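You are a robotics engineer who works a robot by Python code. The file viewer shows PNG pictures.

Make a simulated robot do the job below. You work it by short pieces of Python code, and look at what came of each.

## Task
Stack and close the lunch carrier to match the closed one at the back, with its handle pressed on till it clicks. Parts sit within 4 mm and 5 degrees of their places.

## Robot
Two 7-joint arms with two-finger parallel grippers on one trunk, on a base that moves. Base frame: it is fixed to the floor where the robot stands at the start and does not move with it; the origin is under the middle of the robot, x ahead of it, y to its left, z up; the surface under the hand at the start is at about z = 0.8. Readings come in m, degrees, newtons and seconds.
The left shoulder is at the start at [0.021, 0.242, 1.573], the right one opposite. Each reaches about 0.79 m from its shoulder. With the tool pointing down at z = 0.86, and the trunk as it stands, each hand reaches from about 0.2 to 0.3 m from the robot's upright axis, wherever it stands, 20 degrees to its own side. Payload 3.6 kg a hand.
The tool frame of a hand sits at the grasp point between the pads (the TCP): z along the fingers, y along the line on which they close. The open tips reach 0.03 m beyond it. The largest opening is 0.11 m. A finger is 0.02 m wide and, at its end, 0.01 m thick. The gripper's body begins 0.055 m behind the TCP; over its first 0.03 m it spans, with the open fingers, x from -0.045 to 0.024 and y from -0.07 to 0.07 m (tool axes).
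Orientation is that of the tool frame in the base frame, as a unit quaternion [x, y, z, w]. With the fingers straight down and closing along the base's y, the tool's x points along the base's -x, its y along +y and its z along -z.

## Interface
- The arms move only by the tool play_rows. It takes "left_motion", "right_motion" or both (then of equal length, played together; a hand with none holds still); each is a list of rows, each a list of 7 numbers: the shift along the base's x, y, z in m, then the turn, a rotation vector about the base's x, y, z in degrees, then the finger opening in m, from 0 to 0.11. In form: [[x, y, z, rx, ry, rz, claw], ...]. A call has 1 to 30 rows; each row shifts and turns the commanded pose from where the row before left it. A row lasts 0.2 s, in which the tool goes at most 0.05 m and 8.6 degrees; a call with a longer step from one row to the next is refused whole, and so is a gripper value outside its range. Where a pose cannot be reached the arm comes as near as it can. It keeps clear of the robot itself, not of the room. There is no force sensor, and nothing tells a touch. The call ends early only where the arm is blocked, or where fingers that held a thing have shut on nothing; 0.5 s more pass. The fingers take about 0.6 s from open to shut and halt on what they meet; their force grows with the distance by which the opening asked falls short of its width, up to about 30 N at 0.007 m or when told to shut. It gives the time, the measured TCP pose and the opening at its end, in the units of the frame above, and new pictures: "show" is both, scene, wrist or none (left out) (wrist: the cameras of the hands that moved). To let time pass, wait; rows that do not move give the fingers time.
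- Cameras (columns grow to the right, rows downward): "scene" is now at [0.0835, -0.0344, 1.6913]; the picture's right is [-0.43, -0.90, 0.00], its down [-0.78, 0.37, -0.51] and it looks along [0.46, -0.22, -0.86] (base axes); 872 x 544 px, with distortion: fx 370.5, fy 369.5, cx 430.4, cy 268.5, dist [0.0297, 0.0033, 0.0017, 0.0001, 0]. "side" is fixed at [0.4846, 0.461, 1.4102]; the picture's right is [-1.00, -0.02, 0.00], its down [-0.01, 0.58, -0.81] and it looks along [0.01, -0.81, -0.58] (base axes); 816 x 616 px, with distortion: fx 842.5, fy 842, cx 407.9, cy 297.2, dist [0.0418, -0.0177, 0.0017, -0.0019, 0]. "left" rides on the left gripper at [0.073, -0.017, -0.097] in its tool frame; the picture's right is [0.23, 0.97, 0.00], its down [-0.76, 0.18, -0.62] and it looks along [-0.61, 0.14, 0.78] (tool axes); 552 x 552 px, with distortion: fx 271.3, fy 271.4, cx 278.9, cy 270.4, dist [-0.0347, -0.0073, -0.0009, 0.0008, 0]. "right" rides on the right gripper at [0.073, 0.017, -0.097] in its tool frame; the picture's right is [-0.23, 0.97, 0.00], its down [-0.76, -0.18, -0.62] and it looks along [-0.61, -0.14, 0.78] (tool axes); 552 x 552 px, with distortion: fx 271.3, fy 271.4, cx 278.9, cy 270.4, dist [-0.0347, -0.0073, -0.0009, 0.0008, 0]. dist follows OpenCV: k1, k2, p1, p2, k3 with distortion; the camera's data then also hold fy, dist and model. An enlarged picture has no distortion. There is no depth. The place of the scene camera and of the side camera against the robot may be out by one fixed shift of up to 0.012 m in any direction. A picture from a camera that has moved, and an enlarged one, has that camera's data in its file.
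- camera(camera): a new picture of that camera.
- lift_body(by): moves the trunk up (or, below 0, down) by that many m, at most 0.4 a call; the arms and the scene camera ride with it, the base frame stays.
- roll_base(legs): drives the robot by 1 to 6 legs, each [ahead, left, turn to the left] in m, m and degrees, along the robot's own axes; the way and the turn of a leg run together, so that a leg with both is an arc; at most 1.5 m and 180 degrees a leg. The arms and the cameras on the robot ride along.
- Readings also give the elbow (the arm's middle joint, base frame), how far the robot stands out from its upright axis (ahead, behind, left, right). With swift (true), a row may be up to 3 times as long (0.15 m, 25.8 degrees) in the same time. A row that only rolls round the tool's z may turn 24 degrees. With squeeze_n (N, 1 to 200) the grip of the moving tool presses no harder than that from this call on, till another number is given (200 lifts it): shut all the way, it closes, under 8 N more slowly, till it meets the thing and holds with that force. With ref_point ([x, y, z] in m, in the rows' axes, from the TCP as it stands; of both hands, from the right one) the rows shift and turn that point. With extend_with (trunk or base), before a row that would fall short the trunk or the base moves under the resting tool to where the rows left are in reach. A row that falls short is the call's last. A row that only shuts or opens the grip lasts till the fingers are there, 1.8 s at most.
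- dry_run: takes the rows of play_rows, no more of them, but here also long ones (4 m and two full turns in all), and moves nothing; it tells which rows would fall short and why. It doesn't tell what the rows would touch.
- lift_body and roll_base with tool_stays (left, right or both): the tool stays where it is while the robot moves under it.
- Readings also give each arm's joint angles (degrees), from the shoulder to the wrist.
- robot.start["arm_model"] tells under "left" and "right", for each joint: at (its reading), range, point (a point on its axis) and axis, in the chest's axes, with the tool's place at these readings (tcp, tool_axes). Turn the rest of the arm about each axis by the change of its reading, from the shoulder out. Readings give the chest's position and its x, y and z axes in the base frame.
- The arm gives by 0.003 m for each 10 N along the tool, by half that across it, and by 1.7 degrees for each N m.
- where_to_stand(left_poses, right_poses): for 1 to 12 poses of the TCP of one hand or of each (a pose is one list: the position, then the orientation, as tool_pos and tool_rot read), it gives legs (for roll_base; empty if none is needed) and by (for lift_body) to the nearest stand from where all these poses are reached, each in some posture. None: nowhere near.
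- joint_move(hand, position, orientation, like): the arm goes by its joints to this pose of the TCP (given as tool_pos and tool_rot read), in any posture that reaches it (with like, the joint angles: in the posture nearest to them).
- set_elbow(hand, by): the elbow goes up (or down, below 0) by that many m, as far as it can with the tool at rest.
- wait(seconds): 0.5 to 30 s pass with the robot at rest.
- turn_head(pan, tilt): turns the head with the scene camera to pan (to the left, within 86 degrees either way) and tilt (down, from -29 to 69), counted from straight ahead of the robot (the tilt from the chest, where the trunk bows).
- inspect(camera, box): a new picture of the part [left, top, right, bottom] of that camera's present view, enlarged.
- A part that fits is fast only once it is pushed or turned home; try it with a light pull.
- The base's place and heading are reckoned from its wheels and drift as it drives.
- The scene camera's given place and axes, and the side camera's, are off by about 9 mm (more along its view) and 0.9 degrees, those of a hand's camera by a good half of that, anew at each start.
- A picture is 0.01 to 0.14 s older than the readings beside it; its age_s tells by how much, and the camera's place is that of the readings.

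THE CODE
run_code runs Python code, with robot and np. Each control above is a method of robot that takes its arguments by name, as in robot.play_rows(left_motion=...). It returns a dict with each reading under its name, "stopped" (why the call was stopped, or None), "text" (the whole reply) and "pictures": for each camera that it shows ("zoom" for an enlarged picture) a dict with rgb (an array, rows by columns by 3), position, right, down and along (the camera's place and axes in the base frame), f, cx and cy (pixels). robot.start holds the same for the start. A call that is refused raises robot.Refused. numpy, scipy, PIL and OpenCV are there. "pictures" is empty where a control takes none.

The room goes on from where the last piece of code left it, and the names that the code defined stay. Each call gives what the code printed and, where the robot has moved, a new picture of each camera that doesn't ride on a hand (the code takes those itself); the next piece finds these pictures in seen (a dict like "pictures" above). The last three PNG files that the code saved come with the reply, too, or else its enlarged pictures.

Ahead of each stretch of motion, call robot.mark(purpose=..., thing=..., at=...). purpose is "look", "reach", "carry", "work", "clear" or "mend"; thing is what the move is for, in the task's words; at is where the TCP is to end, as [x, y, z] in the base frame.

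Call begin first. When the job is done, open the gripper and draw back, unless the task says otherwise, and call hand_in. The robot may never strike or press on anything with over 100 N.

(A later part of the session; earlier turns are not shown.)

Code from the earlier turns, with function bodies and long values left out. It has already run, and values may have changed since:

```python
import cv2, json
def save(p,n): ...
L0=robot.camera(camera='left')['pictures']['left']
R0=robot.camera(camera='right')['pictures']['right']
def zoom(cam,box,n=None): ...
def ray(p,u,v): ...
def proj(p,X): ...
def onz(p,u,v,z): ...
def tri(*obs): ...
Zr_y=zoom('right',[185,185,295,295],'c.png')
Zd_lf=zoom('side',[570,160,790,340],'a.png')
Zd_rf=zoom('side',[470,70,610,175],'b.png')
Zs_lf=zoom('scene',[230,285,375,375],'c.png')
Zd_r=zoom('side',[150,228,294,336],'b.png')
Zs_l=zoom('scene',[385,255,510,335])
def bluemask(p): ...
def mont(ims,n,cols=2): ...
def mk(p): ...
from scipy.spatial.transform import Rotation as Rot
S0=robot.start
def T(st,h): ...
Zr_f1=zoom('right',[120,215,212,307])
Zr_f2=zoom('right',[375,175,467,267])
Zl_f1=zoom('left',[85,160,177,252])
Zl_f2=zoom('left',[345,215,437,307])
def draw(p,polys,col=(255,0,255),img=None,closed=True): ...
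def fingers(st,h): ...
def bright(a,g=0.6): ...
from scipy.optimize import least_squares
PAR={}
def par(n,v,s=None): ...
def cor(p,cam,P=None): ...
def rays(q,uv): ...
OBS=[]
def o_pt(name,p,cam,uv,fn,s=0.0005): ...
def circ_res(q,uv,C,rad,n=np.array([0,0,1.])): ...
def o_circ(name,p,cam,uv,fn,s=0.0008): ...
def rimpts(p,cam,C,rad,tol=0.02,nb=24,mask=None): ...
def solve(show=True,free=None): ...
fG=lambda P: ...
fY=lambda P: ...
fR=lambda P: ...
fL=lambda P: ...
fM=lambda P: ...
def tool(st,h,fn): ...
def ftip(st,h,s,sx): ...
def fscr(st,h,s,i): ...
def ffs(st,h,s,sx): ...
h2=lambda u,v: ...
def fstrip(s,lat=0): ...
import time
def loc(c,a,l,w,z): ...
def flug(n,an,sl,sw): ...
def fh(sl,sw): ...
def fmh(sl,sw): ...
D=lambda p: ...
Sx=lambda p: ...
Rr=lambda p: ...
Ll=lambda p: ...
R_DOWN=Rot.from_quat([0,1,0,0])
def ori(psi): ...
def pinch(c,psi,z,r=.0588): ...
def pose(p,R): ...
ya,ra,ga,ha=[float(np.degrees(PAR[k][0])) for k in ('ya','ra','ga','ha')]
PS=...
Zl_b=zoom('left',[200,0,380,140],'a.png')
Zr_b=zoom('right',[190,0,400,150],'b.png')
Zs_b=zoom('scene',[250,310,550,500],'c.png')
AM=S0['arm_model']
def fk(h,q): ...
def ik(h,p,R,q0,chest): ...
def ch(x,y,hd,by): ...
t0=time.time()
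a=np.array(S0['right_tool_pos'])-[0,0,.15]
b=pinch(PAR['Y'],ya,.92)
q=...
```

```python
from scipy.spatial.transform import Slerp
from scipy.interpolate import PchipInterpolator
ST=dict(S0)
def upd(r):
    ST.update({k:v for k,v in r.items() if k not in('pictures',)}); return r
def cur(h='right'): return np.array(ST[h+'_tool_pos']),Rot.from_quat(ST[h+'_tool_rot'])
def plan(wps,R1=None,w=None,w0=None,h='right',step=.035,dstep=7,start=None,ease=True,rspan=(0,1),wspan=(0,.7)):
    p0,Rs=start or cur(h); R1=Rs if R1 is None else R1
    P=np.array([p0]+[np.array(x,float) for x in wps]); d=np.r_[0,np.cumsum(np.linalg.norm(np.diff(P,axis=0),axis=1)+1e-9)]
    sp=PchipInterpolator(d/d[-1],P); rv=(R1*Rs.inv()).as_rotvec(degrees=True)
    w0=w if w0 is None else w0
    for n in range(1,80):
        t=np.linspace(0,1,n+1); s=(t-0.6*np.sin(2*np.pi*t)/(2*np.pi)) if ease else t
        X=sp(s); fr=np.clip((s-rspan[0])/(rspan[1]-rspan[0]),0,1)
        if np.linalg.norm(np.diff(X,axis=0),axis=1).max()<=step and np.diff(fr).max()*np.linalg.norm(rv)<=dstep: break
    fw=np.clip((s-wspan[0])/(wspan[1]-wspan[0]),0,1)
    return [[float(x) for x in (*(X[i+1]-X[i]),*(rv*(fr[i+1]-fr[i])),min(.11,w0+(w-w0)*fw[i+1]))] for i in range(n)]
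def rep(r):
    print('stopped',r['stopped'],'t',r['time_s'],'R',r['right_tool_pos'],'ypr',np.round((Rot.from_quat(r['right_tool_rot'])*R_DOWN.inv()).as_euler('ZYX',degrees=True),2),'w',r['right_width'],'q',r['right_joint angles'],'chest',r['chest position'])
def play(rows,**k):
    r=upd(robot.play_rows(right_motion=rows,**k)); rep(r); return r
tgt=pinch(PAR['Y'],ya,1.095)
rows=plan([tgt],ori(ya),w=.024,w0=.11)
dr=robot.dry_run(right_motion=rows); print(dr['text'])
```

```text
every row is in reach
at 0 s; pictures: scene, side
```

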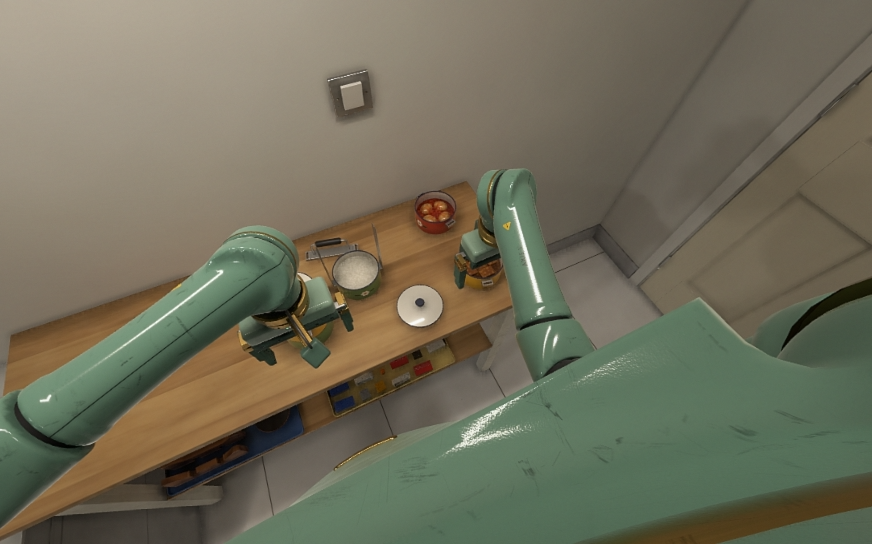

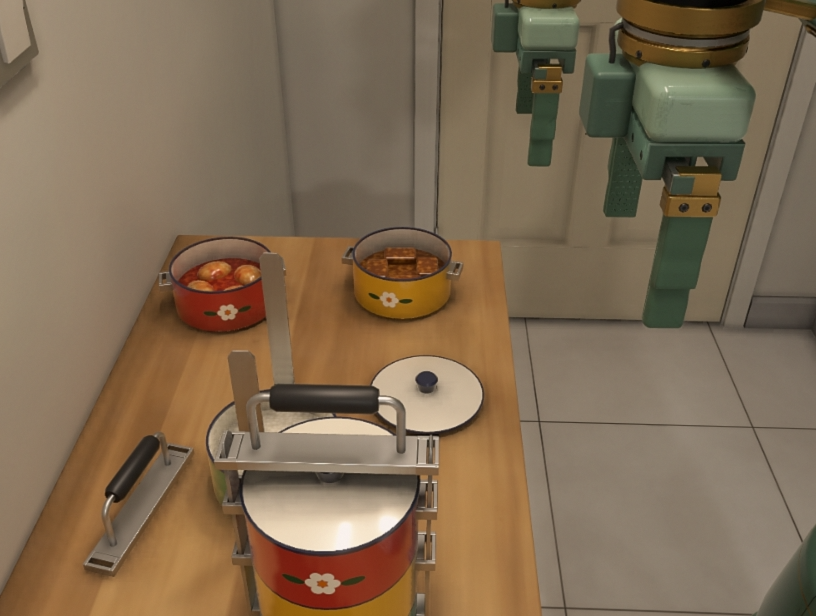

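```python
robot.mark(purpose='reach',thing='yellow tin of the lunch carrier',at=[float(x) for x in pinch(PAR['Y'],ya,.874)])
r=play(rows); S1=dict(ST)
R1=robot.camera(camera='right')['pictures']['right']
def circle(C,rad,n=48): a=np.linspace(0,2*np.pi,n,endpoint=False); return np.array(C)+rad*np.c_[np.cos(a),np.sin(a),0*a]
def zoomat(cam,X,half,n=None,ep=None):
    p=robot.camera(camera=cam)['pictures'][cam]; p['ep']=ep; u,v=proj(cor(p,cam),X)[0]; H,W=p['rgb'].shape[:2]; hv=half*H/W
    u=np.clip(u,half,W-half); v=np.clip(v,hv,H-hv)
    z=zoom(cam,[u-half,v-hv,u+half,v+hv],n); z['ep']=ep; return z
R1y=zoomat('right',fY(PAR)[0],70); R1l=zoomat('right',fL(PAR)[0],70)
a=draw(Rr(R1),[circle(*f(PAR)) for f in (fY,fR,fL,fG)])
mont([a,draw(Rr(R1y),[circle(*fY(PAR))]),draw(Rr(R1l),[circle(*fL(PAR))])],'a.png',3)
```

```text
stopped None t 1.9 R [0.5136, -0.3335, 1.096] ypr [-13.9    0.09  -0.24] w 0.0242 q [40.5, 0.0, 26.0, 44.5, 133.0, 98.7, 145.7] chest [0.0008, -0.0005, 1.5733]
at 2 s; pictures: scene, side, a.png
```

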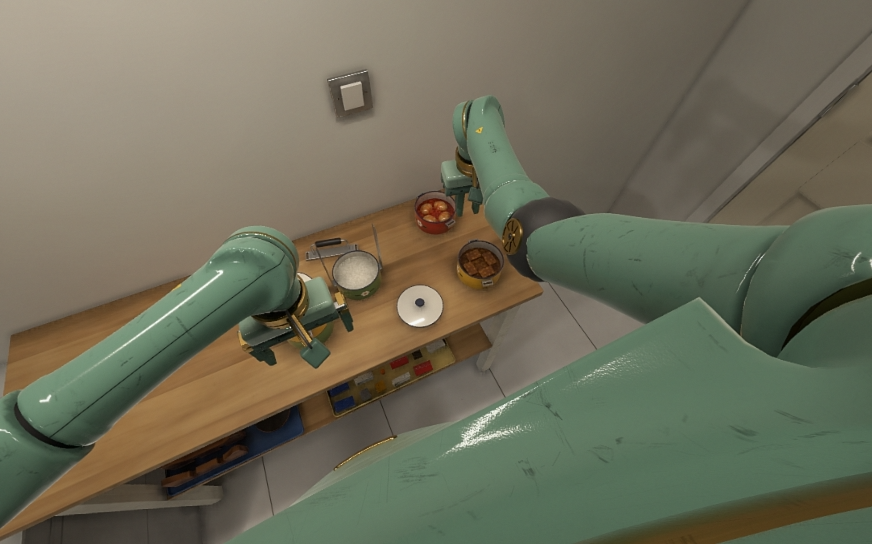

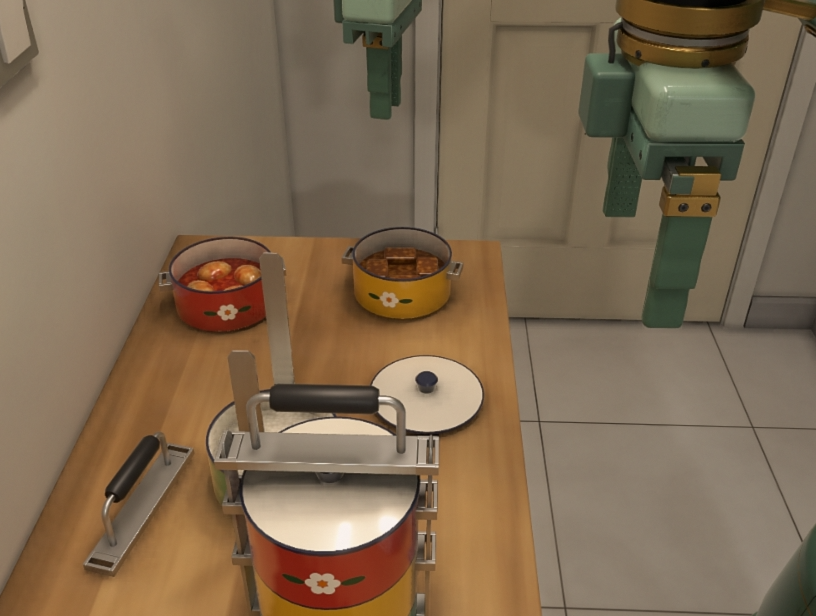

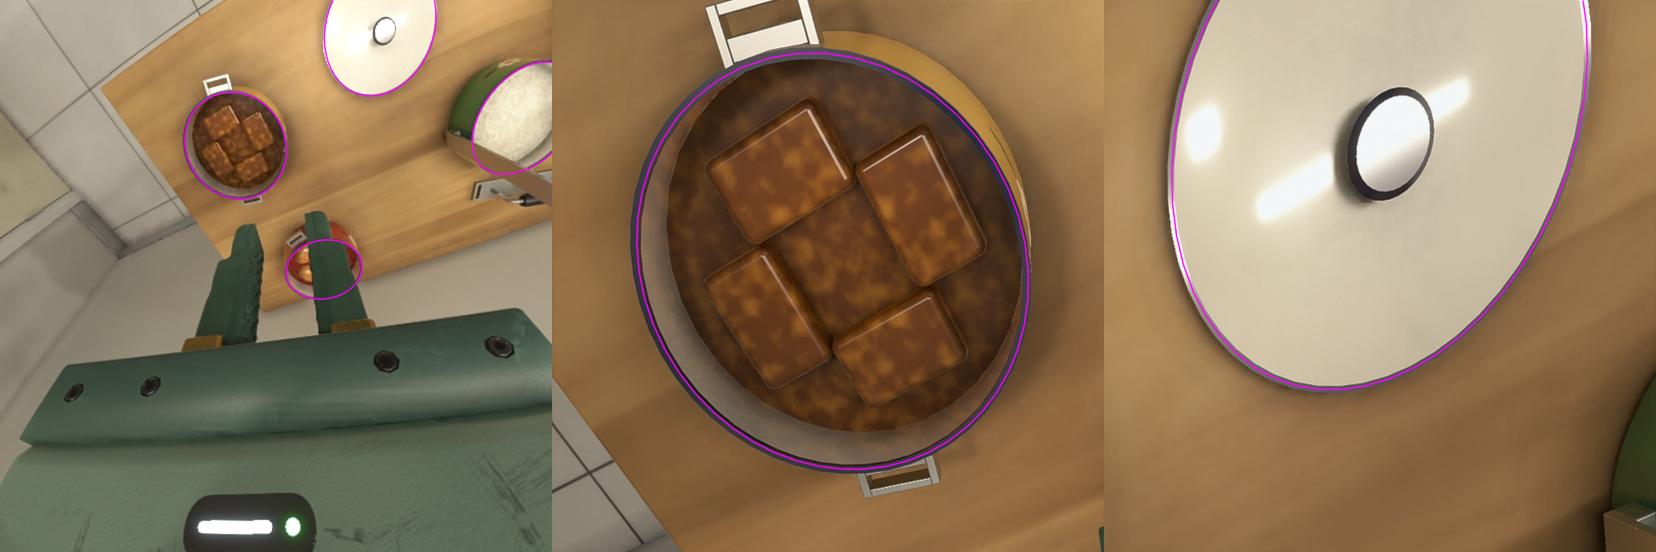

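```python
R1g=zoom('right',[412,45,552,215]); 
par('e_1',np.zeros(6),[.0005]*3+[.002]*3)
for p in (R1,R1y,R1l,R1g): p['ep']='1'
o_circ('Y1',R1y,'right',rimpts(R1y,'right',*fY(PAR),tol=.006),fY)
o_circ('G1',R1g,'right',rimpts(R1g,'right',*fG(PAR),tol=.006),fG)
o_pt('knob1',R1l,'right',(290,143),fk)
o_pt('ylug1',R1y,'right',(154,7),flug('Y','ya',-1,-1));o_pt('ylug1',R1y,'right',(312,497),flug('Y','ya',1,-1));o_pt('ylug1',R1y,'right',(388,483),flug('Y','ya',1,1))
solve(False); print({k:PAR[k] for k in ('G','Y','Rd','zr','ya','ga','c_right','e_1')})
print('cube',tri((Rr(R1y),370,208),(Rr(Zr_y),385,268)),tri((Rr(R1y),228,172),(Rr(Zr_y),243,212)))
for z in (.826,.83,.834): print(z,circ_res(D(Zd_r),[(470,171),(300,198)],np.array([*PAR['Rd'],z]),0),circ_res(Rr(Zr_y),[(300,432)],np.array([*PAR['Y'],z]),0))
save(R1g,'a.png')
r=upd(robot.roll_base(legs=[[.1466,-.0393,30]],tool_stays='right')); print(r['text'])
```

```text
Traceback (most recent call last):
  File "code18", line 8, in <module>
    solve(False); print({k:PAR[k] for k in ('G','Y','Rd','zr','ya','ga','c_right','e_1')})
    ~~~~~^^^^^^^
  File "code9", line 57, in solve
    r=least_squares(f,np.concatenate([PAR[n] for n in names]),loss='soft_l1',f_scale=2,x_scale=0.01,max_nfev=25)
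  File "code9", line 56, in f
    P=un(x); return np.concatenate([r(P) for _,r,_ in OBS]+[(P[n]-m)/s for n,(m,s) in PRI.items()])
                                    ~^^^
  File "code9", line 28, in r
    q=cor(p,cam,P); X=np.array(fn(P)); z=(X-q['position'])@q['along']
                               ~~^^^
TypeError: fk() missing 1 required positional argument: 'q'
at 2 s; pictures: 050_zoom.png
```

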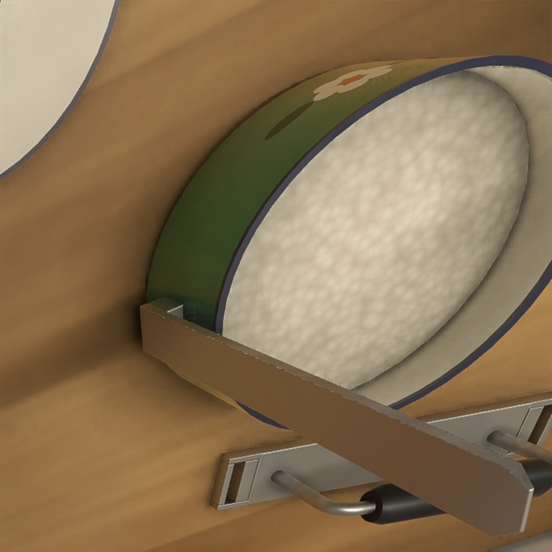

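```python
OBS[:]=[o for o in OBS if not o[0].startswith('knob1')]
fknob=lambda P:[*P['Ld'],P['zk'][0]]
o_pt('knob1',R1l,'right',(290,143),fknob)
o_pt('strip1',R1g,'right',(528,510),fstrip(-1))
solve(False); print({k:PAR[k] for k in ('G','Y','Rd','zr','ya','ga','st','c_right','e_1')})
def resid(pre=None,last=12): print(' | '.join('%s %.1f'%(n,np.sqrt(np.mean(rr(PAR)**2))*s*1000) for n,rr,s in OBS[-last:]))
resid()
print('cube',tri((Rr(R1y),370,208),(Rr(Zr_y),385,268)),tri((Rr(R1y),228,172),(Rr(Zr_y),243,212)))
for z in (.826,.83,.834): print(z,circ_res(D(Zd_r),[(470,171),(300,198)],np.array([*PAR['Rd'],z]),0),circ_res(Rr(Zr_y),[(300,432)],np.array([*PAR['Y'],z]),0))
r=upd(robot.roll_base(legs=[[.1466,-.0393,30]],tool_stays='right')); print(r['text'])
```

```text
{'G': array([ 0.6105, -0.0836]), 'Y': array([ 0.4979, -0.3908]), 'Rd': array([ 0.711 , -0.3636]), 'zr': array([0.8598]), 'ya': array([-0.2475]), 'ga': array([1.5496]), 'st': array([0.0672, 1.0107]), 'c_right': array([-0.0014, -0.002 ,  0.0022,  0.0013, -0.0036, -0.0146]), 'e_1': array([ 0.0001,  0.0001, -0.0003, -0.0001, -0.0002,  0.0002])}
mhand:side 0.2 | mhand:side 0.1 | mhand:side 0.1 | mhand:left 0.3 | mhand:left 0.4 | Y1:right 0.2 | G1:right 0.1 | ylug1:right 0.2 | ylug1:right 0.2 | ylug1:right 0.2 | knob1:right 0.4 | strip1:right 0.1
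cube (array([ 0.4945, -0.3597,  0.8371]), [0.3, 0.3]) (array([ 0.4664, -0.3934,  0.8397]), [0.2, 0.2])
0.826 [0.0633 0.0637] [0.0611]
0.83 [0.0571 0.0577] [0.0579]
0.834 [0.051  0.0518] [0.0547]
time_s: 7.0
left_tool_pos: [0.4267, 0.2087, 1.1573]
left_tool_rot: [-0.263, 0.965, 0.0, -0.001]
left_width: 0.11
left_joint angles: [41.1, 16.4, -72.1, 96.1, 82.4, -115.8, 108.7]
left_elbow: [0.1906, 0.376, 1.3463]
right_tool_pos: [0.5118, -0.3336, 1.0933]
right_tool_rot: [0.116, 0.993, 0.001, 0.001]
right_width: 0.0242
right_joint angles: [-12.9, -3.8, 52.7, 110.8, 145.0, 124.2, 129.5]
right_elbow: [0.2436, -0.2295, 1.2643]
trunk travel left (down, up): [-0.685, 0.078]
robot x, y, heading: [0.1474, -0.0015, 30.5]
stands out: [0.401, 0.281, 0.368, 0.529]
chest position: [0.1481, -0.0007, 1.5728]
chest axes: [[0.8623, 0.5065, -0.0019], [-0.5065, 0.8623, 0.0004], [0.0018, 0.0006, 1.0]]
head pan, tilt: [-25.4, 59.4]
at 7 s; pictures: scene, side
```

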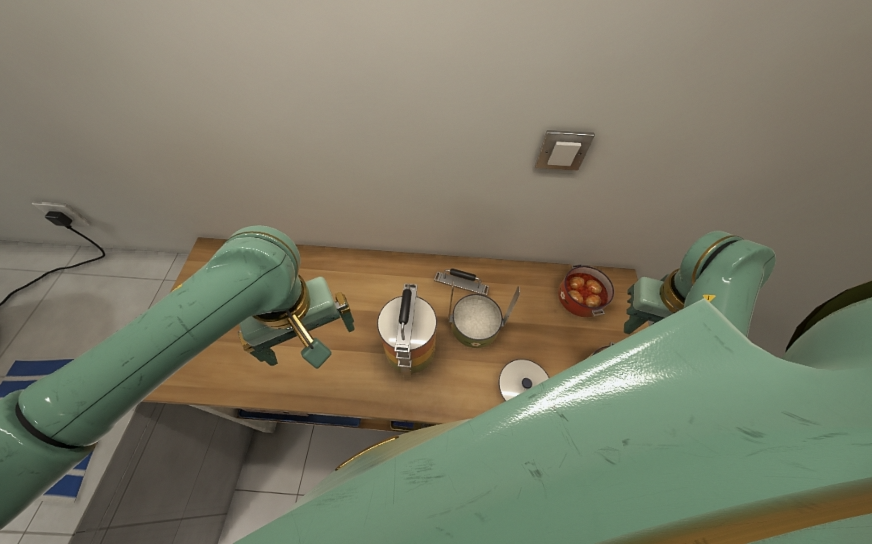

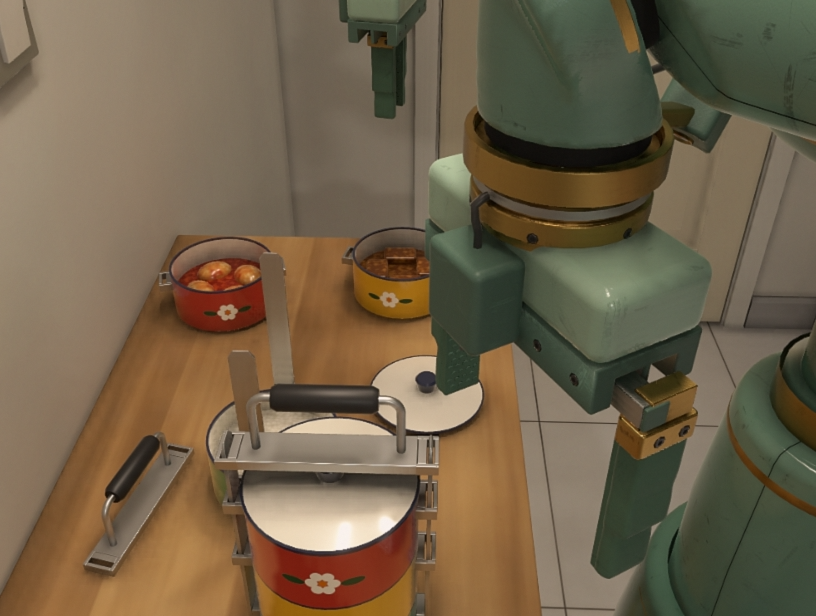

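```python
S2=dict(ST)
R2y=zoomat('right',fY(PAR)[0],80,ep='2'); R2g=zoom('right',[412,45,552,215]); R2g['ep']='2'
S2g=zoomat('scene',[*PAR['G'],.93],73,ep='2'); S2r=zoomat('scene',fR(PAR)[0],73,ep='2'); S2m=zoomat('scene',PAR['M'],73,ep='2')
r=upd(robot.lift_body(by=-.15)); rep(r); print(r['left_tool_pos'],r['robot x, y, heading']); S3=dict(ST)
R3=robot.camera(camera='right')['pictures']['right']; R3['ep']='3'
S3g=zoomat('scene',[*PAR['G'],.93],90,ep='3'); S3r=zoomat('scene',fR(PAR)[0],73,ep='3'); S3m=zoomat('scene',PAR['M'],100,ep='3')
allc=lambda:[circle(*f(PAR)) for f in (fY,fR,fL,fG,fM)]
mont([draw(Rr(R3),[circle(*fY(PAR))]),draw(Rr(R2y),allc()),draw(Rr(R2g),allc()[:4])],'a.png',3)
mont([draw(Sx(p),allc()) for p in (S2g,S3g,S3r,S3m)],'b.png')
print(robot.camera(camera='side')['pictures']['side']['position'])
```

```text
stopped None t 9.3 R [0.5128, -0.3335, 0.9445] ypr [-13.33  -0.21   0.14] w 0.0242 q [-12.7, -3.9, 53.1, 111.5, 145.6, 124.2, 129.2] chest [0.1519, 0.0032, 1.4225]
[0.4249, 0.2087, 1.0074] [0.1474, -0.0015, 30.5]
[0.4846 0.4611 1.4102]
at 9 s; pictures: scene, side, a.png, b.png
```

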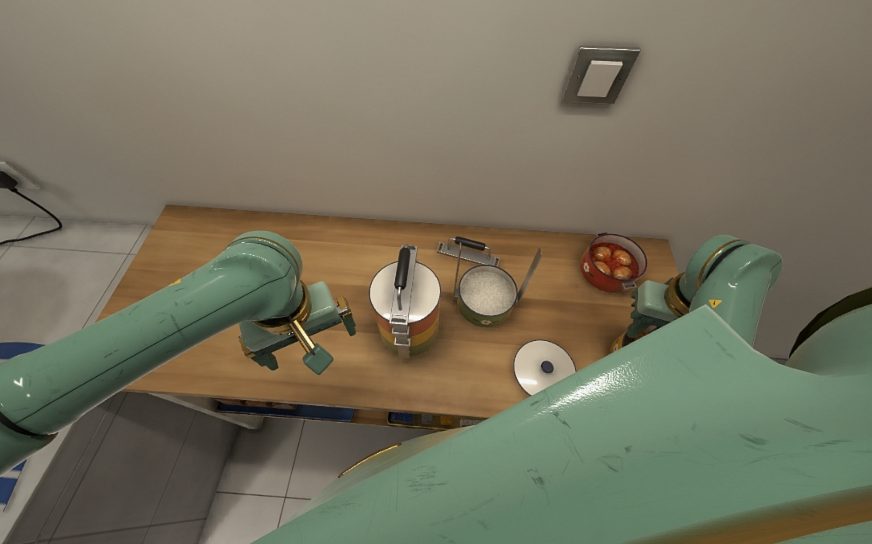

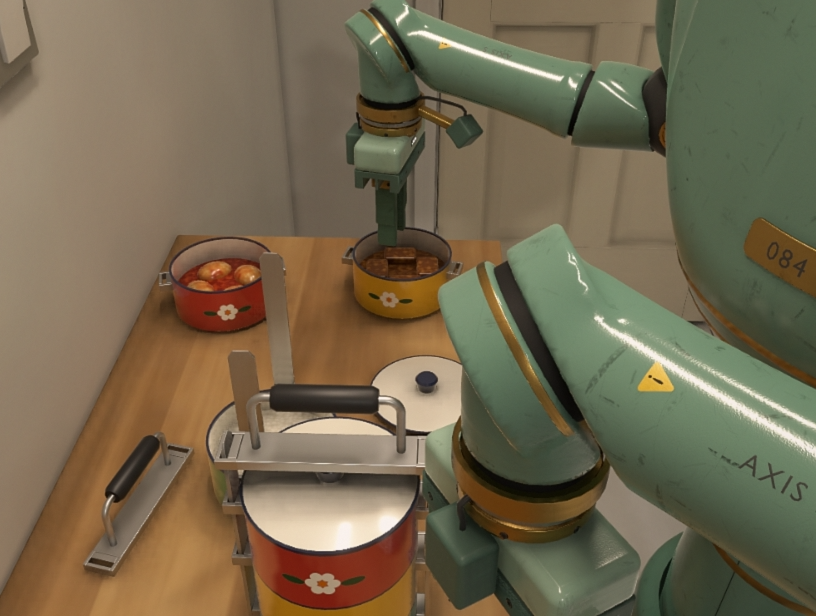

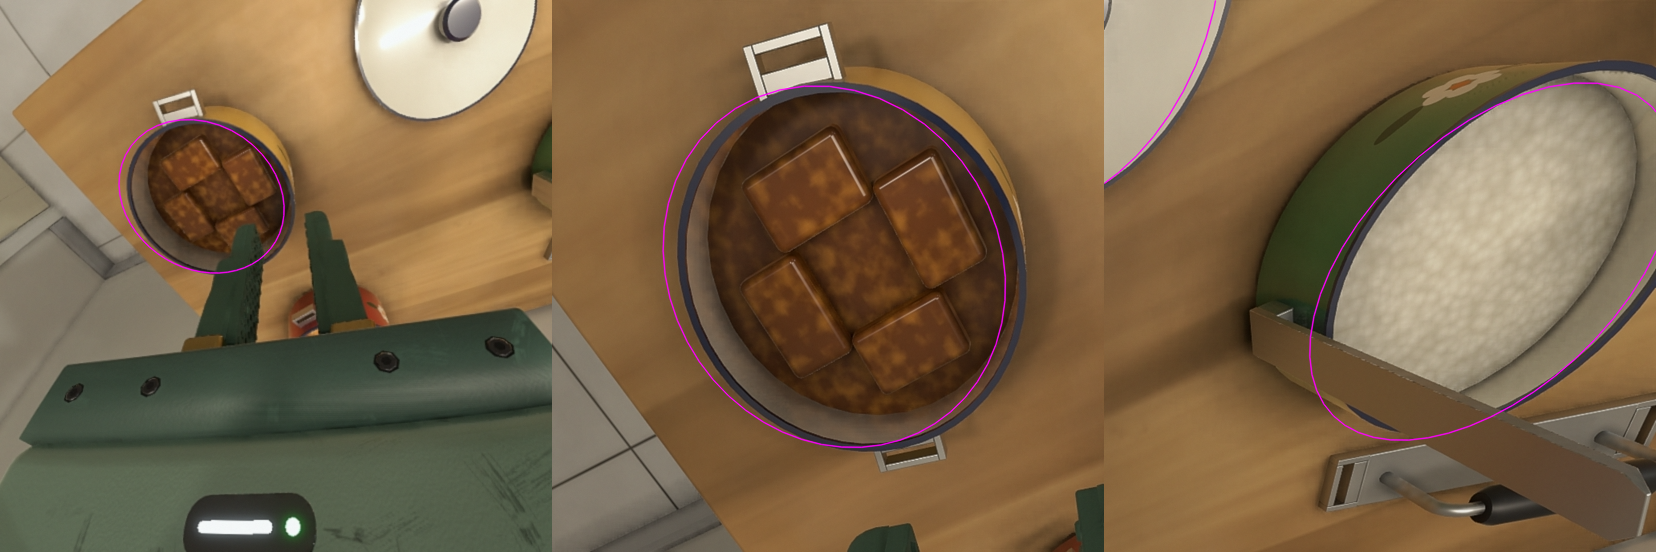

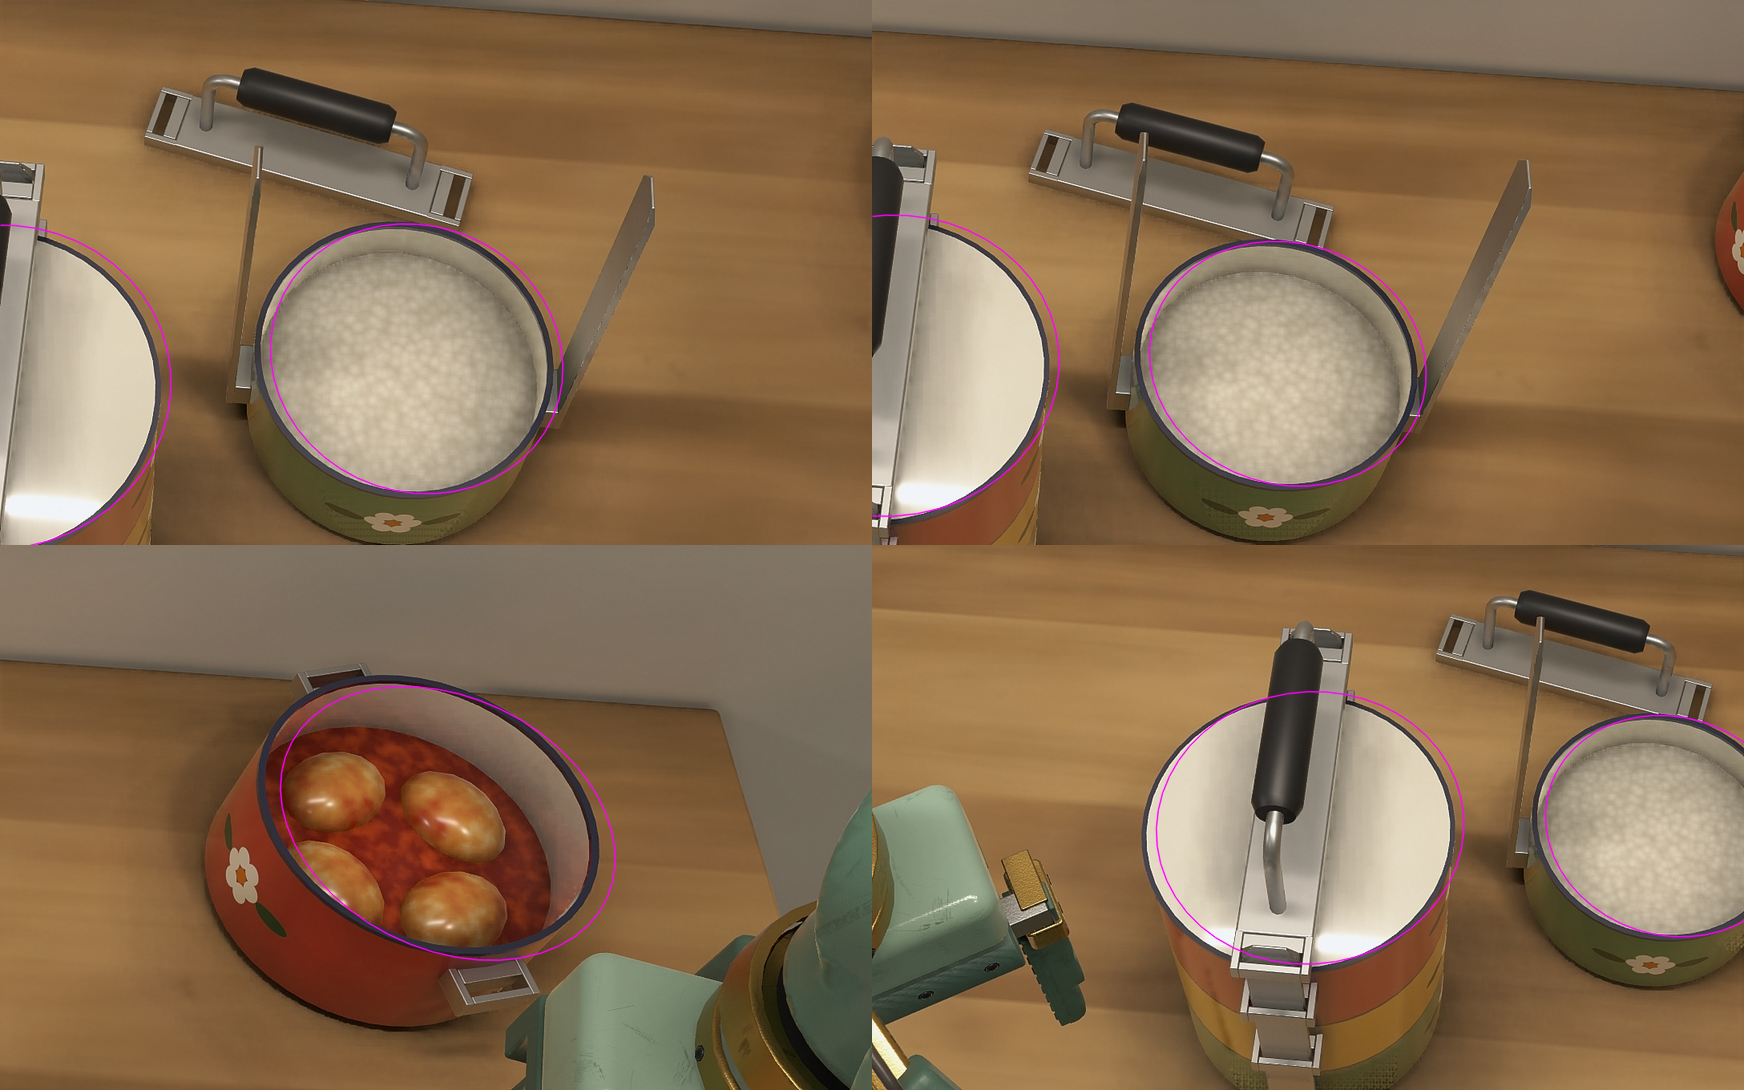

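```python
par('B',[0,-.005,0],[.02,.02,.03]); PV=np.array([.5,-.2,0])
def Bm(P=None):
    P=P or PAR; return Rot.from_rotvec([0,0,P['B'][2]]).as_matrix(),np.array([P['B'][0],P['B'][1],0])
def cor(p,cam,P=None):
    P=P or PAR; c=P['c_'+cam]
    R=np.c_[p['right'],p['down'],p['along']]
    U,_,Vt=np.linalg.svd(R); R=U@Vt
    q=dict(p); pos=p['position']+R@c[:3]; R2=R@cv2.Rodrigues(c[3:].copy())[0]
    ep=p.get('ep')
    if cam!='side' and ep:
        if ep!='1':
            Rb,tb=Bm(P); pos=Rb@(pos-PV)+PV+tb; R2=Rb@R2
        k='e_'+ep+('s' if cam=='scene' else 'l' if cam=='left' else '')
        if k in P:
            e=P[k]; pos=pos+e[:3]; R2=cv2.Rodrigues(e[3:].copy())[0]@R2
    q['position']=pos; q['right'],q['down'],q['along']=R2.T
    return q
def toW(p,R):
    Rb,tb=Bm(); return Rb@(np.array(p)-PV)+PV+tb,Rot.from_matrix(Rb)*R
def toB(p): Rb,tb=Bm(); return Rb.T@(np.array(p)-PV-tb)+PV
def RB(R): return Rot.from_matrix(Bm()[0].T)*R
for k in ('2','2s','3','3s'): par('e_'+k,np.zeros(6),[.0005]*3+[.0015]*3)
R3y=zoomat('right',fY(PAR)[0],115,ep='3'); R3l=zoom('right',[345,0,545,200]); R3l['ep']='3'
for nm,p,cam,fn in [('Y2',R2y,'right',fY),('G2',R2g,'right',fG),('G2',S2g,'scene',fG),('R2',S2r,'scene',fR),('M2',S2m,'scene',fM),('Y3',R3y,'right',fY),('G3',S3g,'scene',fG),('R3',S3r,'scene',fR),('M3',S3m,'scene',fM),('L3',R3l,'right',fL)]:
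    try:
        uv=rimpts(p,cam,*fn(PAR),tol=.01); print(nm,len(uv),end='; ')
        if len(uv)>5: o_circ(nm,p,cam,uv,fn)
    except Exception as e: print(nm,e)
o_pt('s2+',S2g,'scene',(258,162),fstrip(1));o_pt('s2-',S2g,'scene',(650,193),fstrip(-1))
o_pt('s3+',S3g,'scene',(271,147),fstrip(1));o_pt('s3-',S3g,'scene',(655,175),fstrip(-1))
for sl,sw,uv in [(1,-1,(163,88)),(1,1,(144,136)),(-1,-1,(474,175)),(-1,1,(459,222))]: o_pt('h2',S2g,'scene',uv,fh(sl,sw))
for sl,sw,uv in [(-1,-1,(191,48)),(-1,1,(277,23)),(1,-1,(328,473)),(1,1,(395,460))]: o_pt('yl2',R2y,'right',uv,flug('Y','ya',sl,sw))
solve(False); print({k:PAR[k] for k in ('B','G','Y','Rd','zr','ya','ga','st','H','ha','hd','c_right','e_2','e_2s','e_3','e_3s')}); resid(last=22)
def lugpolys(c,a,zr):
    return [np.array([loc(c,a,s*l,w,zr+PAR['lug'][2]) for l,w in ((.06,-.0138),(PAR['lug'][0],-.0138),(PAR['lug'][0],.0138),(.06,.0138))]) for s in (1,-1)]
def fingersW(h='right'):
    t,R=toW(*cur(h)); return fingers({h+'_tool_pos':t,h+'_tool_rot':R.as_quat(),h+'_width':ST[h+'_width']},h)
D3=zoomat('side',[.5,-.35,.88],90)
mont([draw(Rr(R3y),[circle(*fY(PAR))]+lugpolys(PAR['Y'],PAR['ya'][0],PAR['zr'][0])+fingersW()),draw(D(D3),fingersW())],'a.png')
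```

```text
Y2 24; G2 12; G2 23; R2 24; M2 18; Y3 18; G3 23; R3 24; M3 19; L3 8; {'B': array([-0.0011, -0.005 , -0.0139]), 'G': array([ 0.6101, -0.0836]), 'Y': array([ 0.4978, -0.3907]), 'Rd': array([ 0.7109, -0.3634]), 'zr': array([0.8597]), 'ya': array([-0.2474]), 'ga': array([1.5495]), 'st': array([0.0673, 1.0107]), 'H': array([ 0.7279, -0.0473]), 'ha': array([1.3196]), 'hd': array([0.0731, 0.0134, 0.8075]), 'c_right': array([-0.0014, -0.0019,  0.0023,  0.0016, -0.0034, -0.0149]), 'e_2': array([ 0.0003, -0.0001,  0.0001, -0.0005, -0.0005, -0.0003]), 'e_2s': array([-0.    ,  0.0001,  0.0001,  0.0011,  0.0002,  0.0006]), 'e_3': array([-0.0003, -0.0002,  0.0002, -0.0008,  0.0004, -0.0002]), 'e_3s': array([0.    , 0.0002, 0.    , 0.0013, 0.0001, 0.0006])}
Y2:right 0.2 | G2:right 0.1 | G2:scene 0.1 | R2:scene 0.1 | M2:scene 0.1 | Y3:right 0.1 | G3:scene 0.1 | R3:scene 0.1 | M3:scene 0.1 | L3:right 0.0 | s2+:scene 0.1 | s2-:scene 0.1 | s3+:scene 0.3 | s3-:scene 0.2 | h2:scene 0.3 | h2:scene 0.1 | h2:scene 0.3 | h2:scene 1.3 | yl2:right 0.1 | yl2:right 0.2 | yl2:right 0.1 | yl2:right 0.4
at 9 s; pictures: a.png
```

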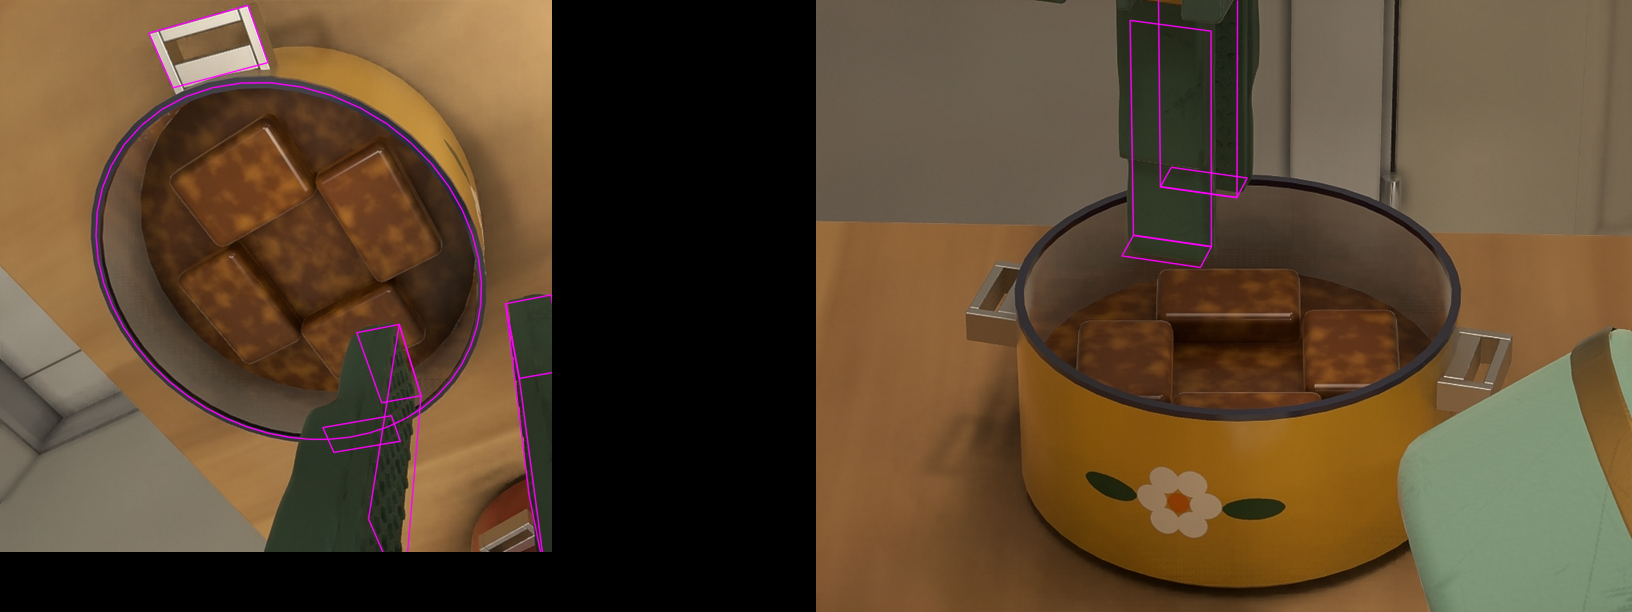

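```python
ya,ra,ga,ha=[float(np.degrees(PAR[k][0])) for k in ('ya','ra','ga','ha')]
def wplan(wps,R=None,**k): return plan([toB(x) for x in wps],None if R is None else RB(R),**k)
def wrep():
    p,R=toW(*cur()); print('world',p,np.round((R*R_DOWN.inv()).as_euler('ZYX',degrees=True),2))
g=pinch(PAR['Y'],ya,.8715,.0584); print(g)
robot.mark(purpose='reach',thing='yellow tin of the lunch carrier',at=[float(x) for x in toB(g)])
rows=wplan([g+[0,0,.03],g],ori(ya),w=.02,w0=.024,step=.022)
r=play(rows); wrep()
R4y=zoomat('right',fY(PAR)[0],170,ep='4'); D4=zoomat('side',[.5,-.35,.86],90)
mont([draw(Rr(R4y),[circle(*fY(PAR))]+lugpolys(PAR['Y'],PAR['ya'][0],PAR['zr'][0])),draw(D(D4),fingersW())],'a.png')
```

```text
[ 0.5121 -0.3341  0.8715]
stopped None t 10.9 R [0.516, -0.3271, 0.8704] ypr [-13.33  -0.1    0.13] w 0.0209 q [-9.7, -5.1, 53.4, 96.3, 153.3, 103.8, 137.6] chest [0.1523, 0.0034, 1.4224]
world [ 0.5132 -0.3323  0.8704] [-14.12  -0.1    0.13]
at 11 s; pictures: scene, side, a.png
```

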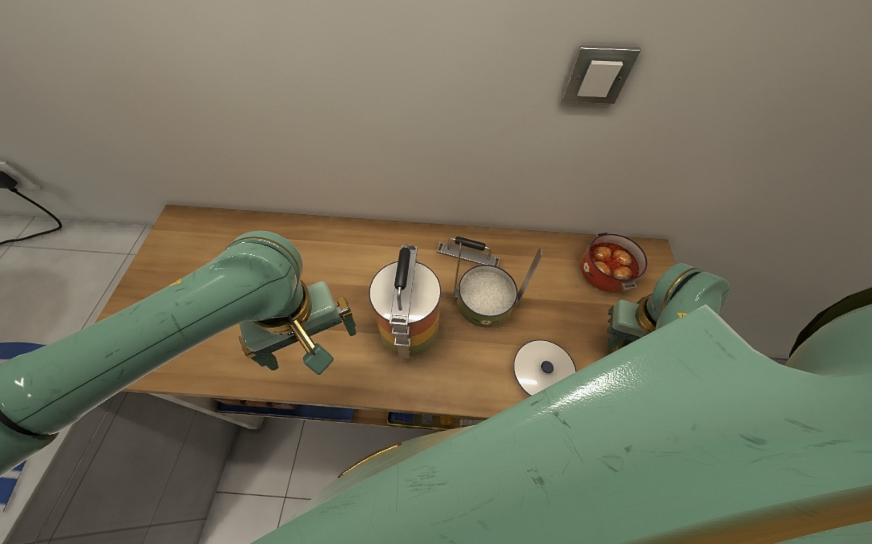

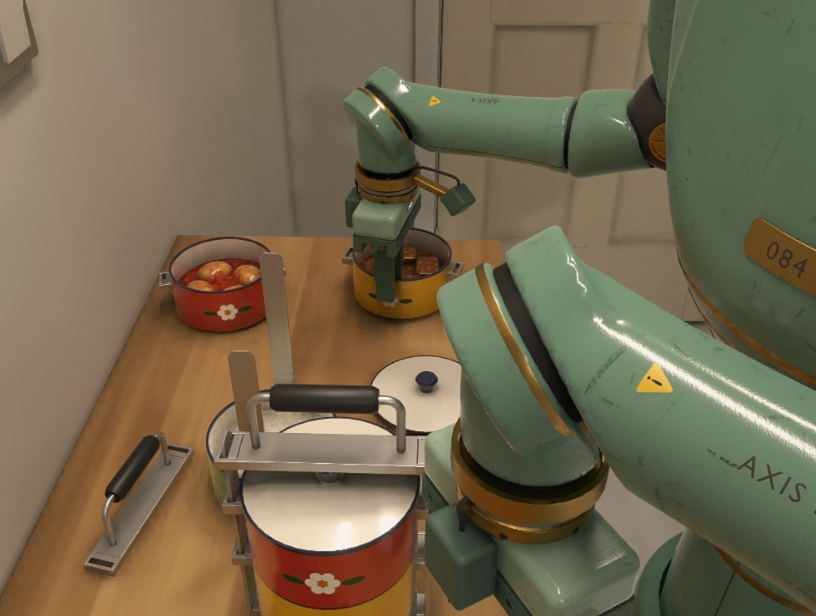

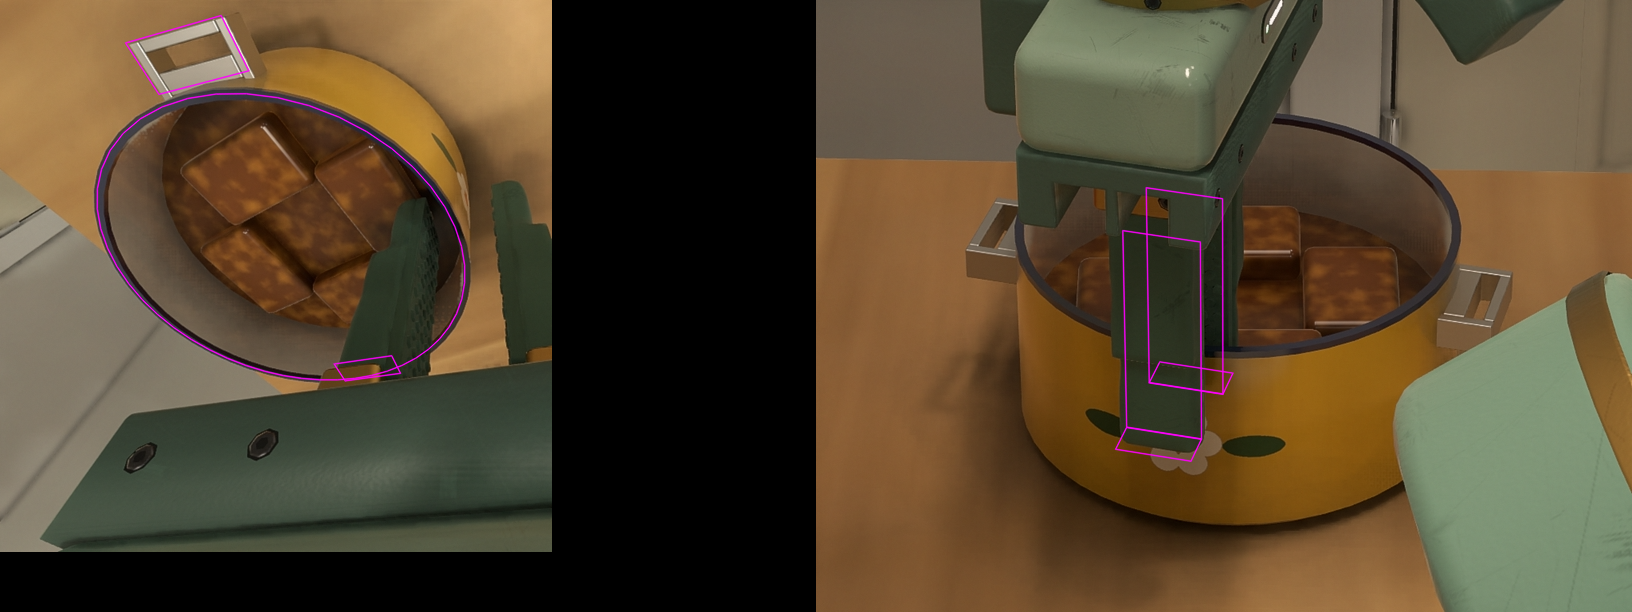

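```python
S4=dict(ST)
par('e_4',np.zeros(6),[.0007]*3+[.002]*3)
o_circ('Y4',R4y,'right',rimpts(R4y,'right',*fY(PAR),tol=.006),fY)
o_pt('yl4',R4y,'right',(128,42),flug('Y','ya',-1,-1));o_pt('yl4',R4y,'right',(228,14),flug('Y','ya',-1,1))
o_pt('yl3',R3y,'right',(149,33),flug('Y','ya',-1,-1));o_pt('yl3',R3y,'right',(248,5),flug('Y','ya',-1,1))
solve(False); print({k:PAR[k] for k in ('B','G','Y','zr','ya','c_right','e_3','e_4')}); resid(last=5)
def mount(p,st):
    t,R=T(st,'right'); return R.T@(p['position']-t),R.T@np.c_[p['right'],p['down'],p['along']]
for p,st in ((R0,S0),(R1,S1),(R3,S3),(R4y,S4)): m=mount(p,st); print(m[0],m[1].T.ravel())
for uv in [(148,53),(218,33),(228,54),(159,74)]:
    X=onz(Rr(R4y),*uv,PAR['zr'][0]+PAR['lug'][2]); print(Rot.from_euler('z',-PAR['ya'][0]).apply(X-[*PAR['Y'],0]))
print('strip width',onz(D(Zd_r),641,142,1.0107),onz(D(Zd_r),717,143,1.0107), (748-617)/Zd_r['f']*((np.array([.61,-.15,1.0])-Zd_r['position'])@Zd_r['along']))
```

```text
{'B': array([-0.0012, -0.0051, -0.0139]), 'G': array([ 0.6101, -0.0836]), 'Y': array([ 0.4979, -0.3907]), 'zr': array([0.8597]), 'ya': array([-0.2484]), 'c_right': array([-0.0014, -0.0019,  0.0023,  0.0016, -0.0033, -0.0149]), 'e_3': array([-0.0003, -0.0002,  0.0002, -0.0007,  0.0003, -0.0002]), 'e_4': array([-0.0003, -0.0004,  0.0001, -0.0004,  0.0004,  0.0004])}
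Y4:right 0.2 | yl4:right 0.2 | yl4:right 0.6 | yl3:right 0.1 | yl3:right 0.1
[ 0.0725  0.0169 -0.0979] [-0.2278  0.9737  0.0012 -0.7622 -0.1776 -0.6226 -0.6059 -0.1428  0.7826]
[ 0.0729  0.0144 -0.0972] [-0.2283  0.9735 -0.0018 -0.7604 -0.1795 -0.6241 -0.6079 -0.141   0.7814]
[ 0.0734  0.0172 -0.0982] [-0.2273  0.9738  0.0012 -0.7624 -0.1772 -0.6223 -0.6059 -0.1425  0.7827]
[ 0.0725  0.016  -0.0987] [-0.2297  0.9732 -0.002  -0.762  -0.181  -0.6218 -0.6055 -0.1412  0.7832]
[-0.0698 -0.0105  0.8489]
[-0.0699  0.0101  0.8489]
[-0.065   0.0099  0.8489]
[-0.0647 -0.0111  0.8489]
strip width [ 0.6146 -0.1507  1.0107] [ 0.6029 -0.1506  1.0107] 0.020209089931790603
at 11 s; pictures: none, as the robot has not moved
```

```python
def nommount(h):
    s=1 if h=='right' else -1; az=np.radians(13.2)*s; el=np.arccos(.7822)
    al=np.array([-np.sin(el)*np.cos(az),-np.sin(el)*np.sin(az),np.cos(el)]); ri=np.array([-np.sin(az),np.cos(az),0])
    return np.array([.073,.017*s,-.0974]),np.c_[ri,np.cross(al,ri),al]
def toolfrom(p,h='right'):
    m,M=nommount(h); R=Rot.from_matrix(np.c_[p['right'],p['down'],p['along']]@M.T); return p['position']-R.apply(m),R
S0c=dict(S0)
for h,p in (('right',R0),('left',L0)):
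    t,R=toolfrom(p,h); S0c[h+'_tool_pos']=t; S0c[h+'_tool_rot']=R.as_quat(); print(t,R.as_quat())
OBS[:]=[o for o in OBS if o[0].split(':')[0] not in ('tip','fsc','scr')]
for p,cam,h,s,sx,uv in [(Zr_f1,'right','right',-1,1,(353,141)),(Zr_f1,'right','right',-1,-1,(441,308)),(Zr_f2,'right','right',1,1,(105,139)),(Zr_f2,'right','right',1,-1,(97,346)),
  (Zl_f1,'left','left',-1,1,(402,137)),(Zl_f1,'left','left',-1,-1,(413,356)),(Zl_f2,'left','left',1,1,(200,99)),(Zl_f2,'left','left',1,-1,(104,277)),
  (Zd_lf,'side','left',-1,-1,(156,194)),(Zd_lf,'side','left',-1,1,(259,194)),(Zd_rf,'side','right',-1,-1,(271,254)),
  (Zs_lf,'scene','left',1,1,(283,471)),(Zs_lf,'scene','left',1,-1,(266,403)),(Zs_lf,'scene','left',-1,1,(709,287))]:
    o_pt('tip',p,cam,uv,ftip(S0c,h,s,sx))
for p,cam,h,sx,uv in [(Zd_lf,'side','left',-1,(422,162)),(Zd_lf,'side','left',1,(499,162)),(Zd_rf,'side','right',-1,(421,101)),(Zd_rf,'side','right',1,(495,101)),(Zs_l,'scene','right',-1,(490,54)),(Zs_l,'scene','right',1,(511,88))]:
    o_pt('fsc',p,cam,uv,ffs(S0c,h,1,sx))
for p,cam,h,s,i,uv in [(Zs_lf,'scene','left',1,1,(192,377)),(Zs_lf,'scene','left',1,2,(289,336)),(Zs_lf,'scene','left',-1,2,(518,239)),(Zs_lf,'scene','left',-1,1,(609,202)),(Zs_l,'scene','right',1,1,(639,73)),(Zs_l,'scene','right',1,2,(711,42)),
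  (L0,'left','left',-1,2,h2(259,703)),(L0,'left','left',1,2,h2(815,775)),(L0,'left','left',1,1,h2(990,793)),
  (R0,'right','right',-1,1,h2(148,785)),(R0,'right','right',-1,2,h2(301,772)),(R0,'right','right',1,2,h2(773,722)),(R0,'right','right',1,1,h2(999,693))]:
    o_pt('scr',p,cam,uv,fscr(S0c,h,s,i))
solve(False); print({k:PAR[k] for k in ('B','G','Y','Rd','zr','ya','ga','st','fin','c_right','e_1','e_2','e_3','e_4')})
def cur(h='right'): return toolfrom(robot.camera(camera=h)['pictures'][h],h)
ya,ra,ga,ha=[float(np.degrees(PAR[k][0])) for k in ('ya','ra','ga','ha')]
wrep(); g=pinch(PAR['Y'],ya,PAR['zr'][0]+.011,.0584); print(g,ya)
```

```text
[ 0.3687 -0.2997  1.0844] [-0.0003  1.     -0.0005 -0.0004]
[0.3475 0.0406 1.1564] [ 0.0001  1.      0.0004 -0.0008]
{'B': array([-0.0004, -0.005 , -0.0143]), 'G': array([ 0.6117, -0.0827]), 'Y': array([ 0.4988, -0.3911]), 'Rd': array([ 0.7127, -0.3638]), 'zr': array([0.8595]), 'ya': array([-0.2491]), 'ga': array([1.5487]), 'st': array([0.0676, 1.0106]), 'fin': array([0.0011, 0.0297, 0.0099]), 'c_right': array([-0.0015, -0.0014,  0.0017,  0.0011, -0.0031, -0.0147]), 'e_1': array([ 0.0003,  0.0001, -0.0004, -0.0001, -0.0011, -0.0001]), 'e_2': array([ 0.0002, -0.0001,  0.0002, -0.0007, -0.0004, -0.0004]), 'e_3': array([-0.0004, -0.0002, -0.    , -0.0009,  0.0006, -0.0002]), 'e_4': array([-0.0003, -0.0003, -0.0002,  0.    ,  0.0007,  0.0005])}
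world [ 0.5139 -0.3332  0.8716] [-14.22  -0.04   0.26]
[ 0.5132 -0.3345  0.8705] -14.27334120349305
at 11 s; pictures: none, as the robot has not moved
```

```python
r=play([[-.0003,-.001,0,0,0,0,.012],[0,0,0,0,0,0,0]]); wrep()
robot.mark(purpose='carry',thing='yellow tin of the lunch carrier',at=[float(x) for x in toB(pinch(PAR['G'],ga,.926,.0584))])
p,R=toW(*cur())
r=play(wplan([p+[0,0,.06]],w=0,step=.02)); wrep()
R5=zoom('right',[0,60,340,400]); R5['ep']='5'; D5=zoomat('side',[.5,-.37,.90],90)
c5=[*PAR['Y'],PAR['zr'][0]+.06]
mont([draw(q,[circle(c5,PAR['rr'][0])]+lugpolys(PAR['Y'],PAR['ya'][0],c5[2])) for q in (Rr(R5),D(D5))],'a.png')
```

```text
stopped None t 12.0 R [0.5137, -0.3278, 0.8714] ypr [-13.33  -0.09   0.24] w 0.0039 q [-9.8, -5.1, 53.5, 96.4, 153.5, 103.8, 137.3] chest [0.1524, 0.0032, 1.4224]
world [ 0.512  -0.3337  0.8707] [-14.13   0.01   0.28]
stopped None t 13.6 R [0.5144, -0.3301, 0.9322] ypr [-13.44   0.4    0.42] w 0.0039 q [-12.3, -4.0, 52.6, 108.9, 147.0, 121.2, 131.1] chest [0.1523, 0.0031, 1.4227]
world [ 0.5112 -0.3349  0.9331] [-14.09   0.41   0.42]
at 14 s; pictures: scene, side, a.png
```

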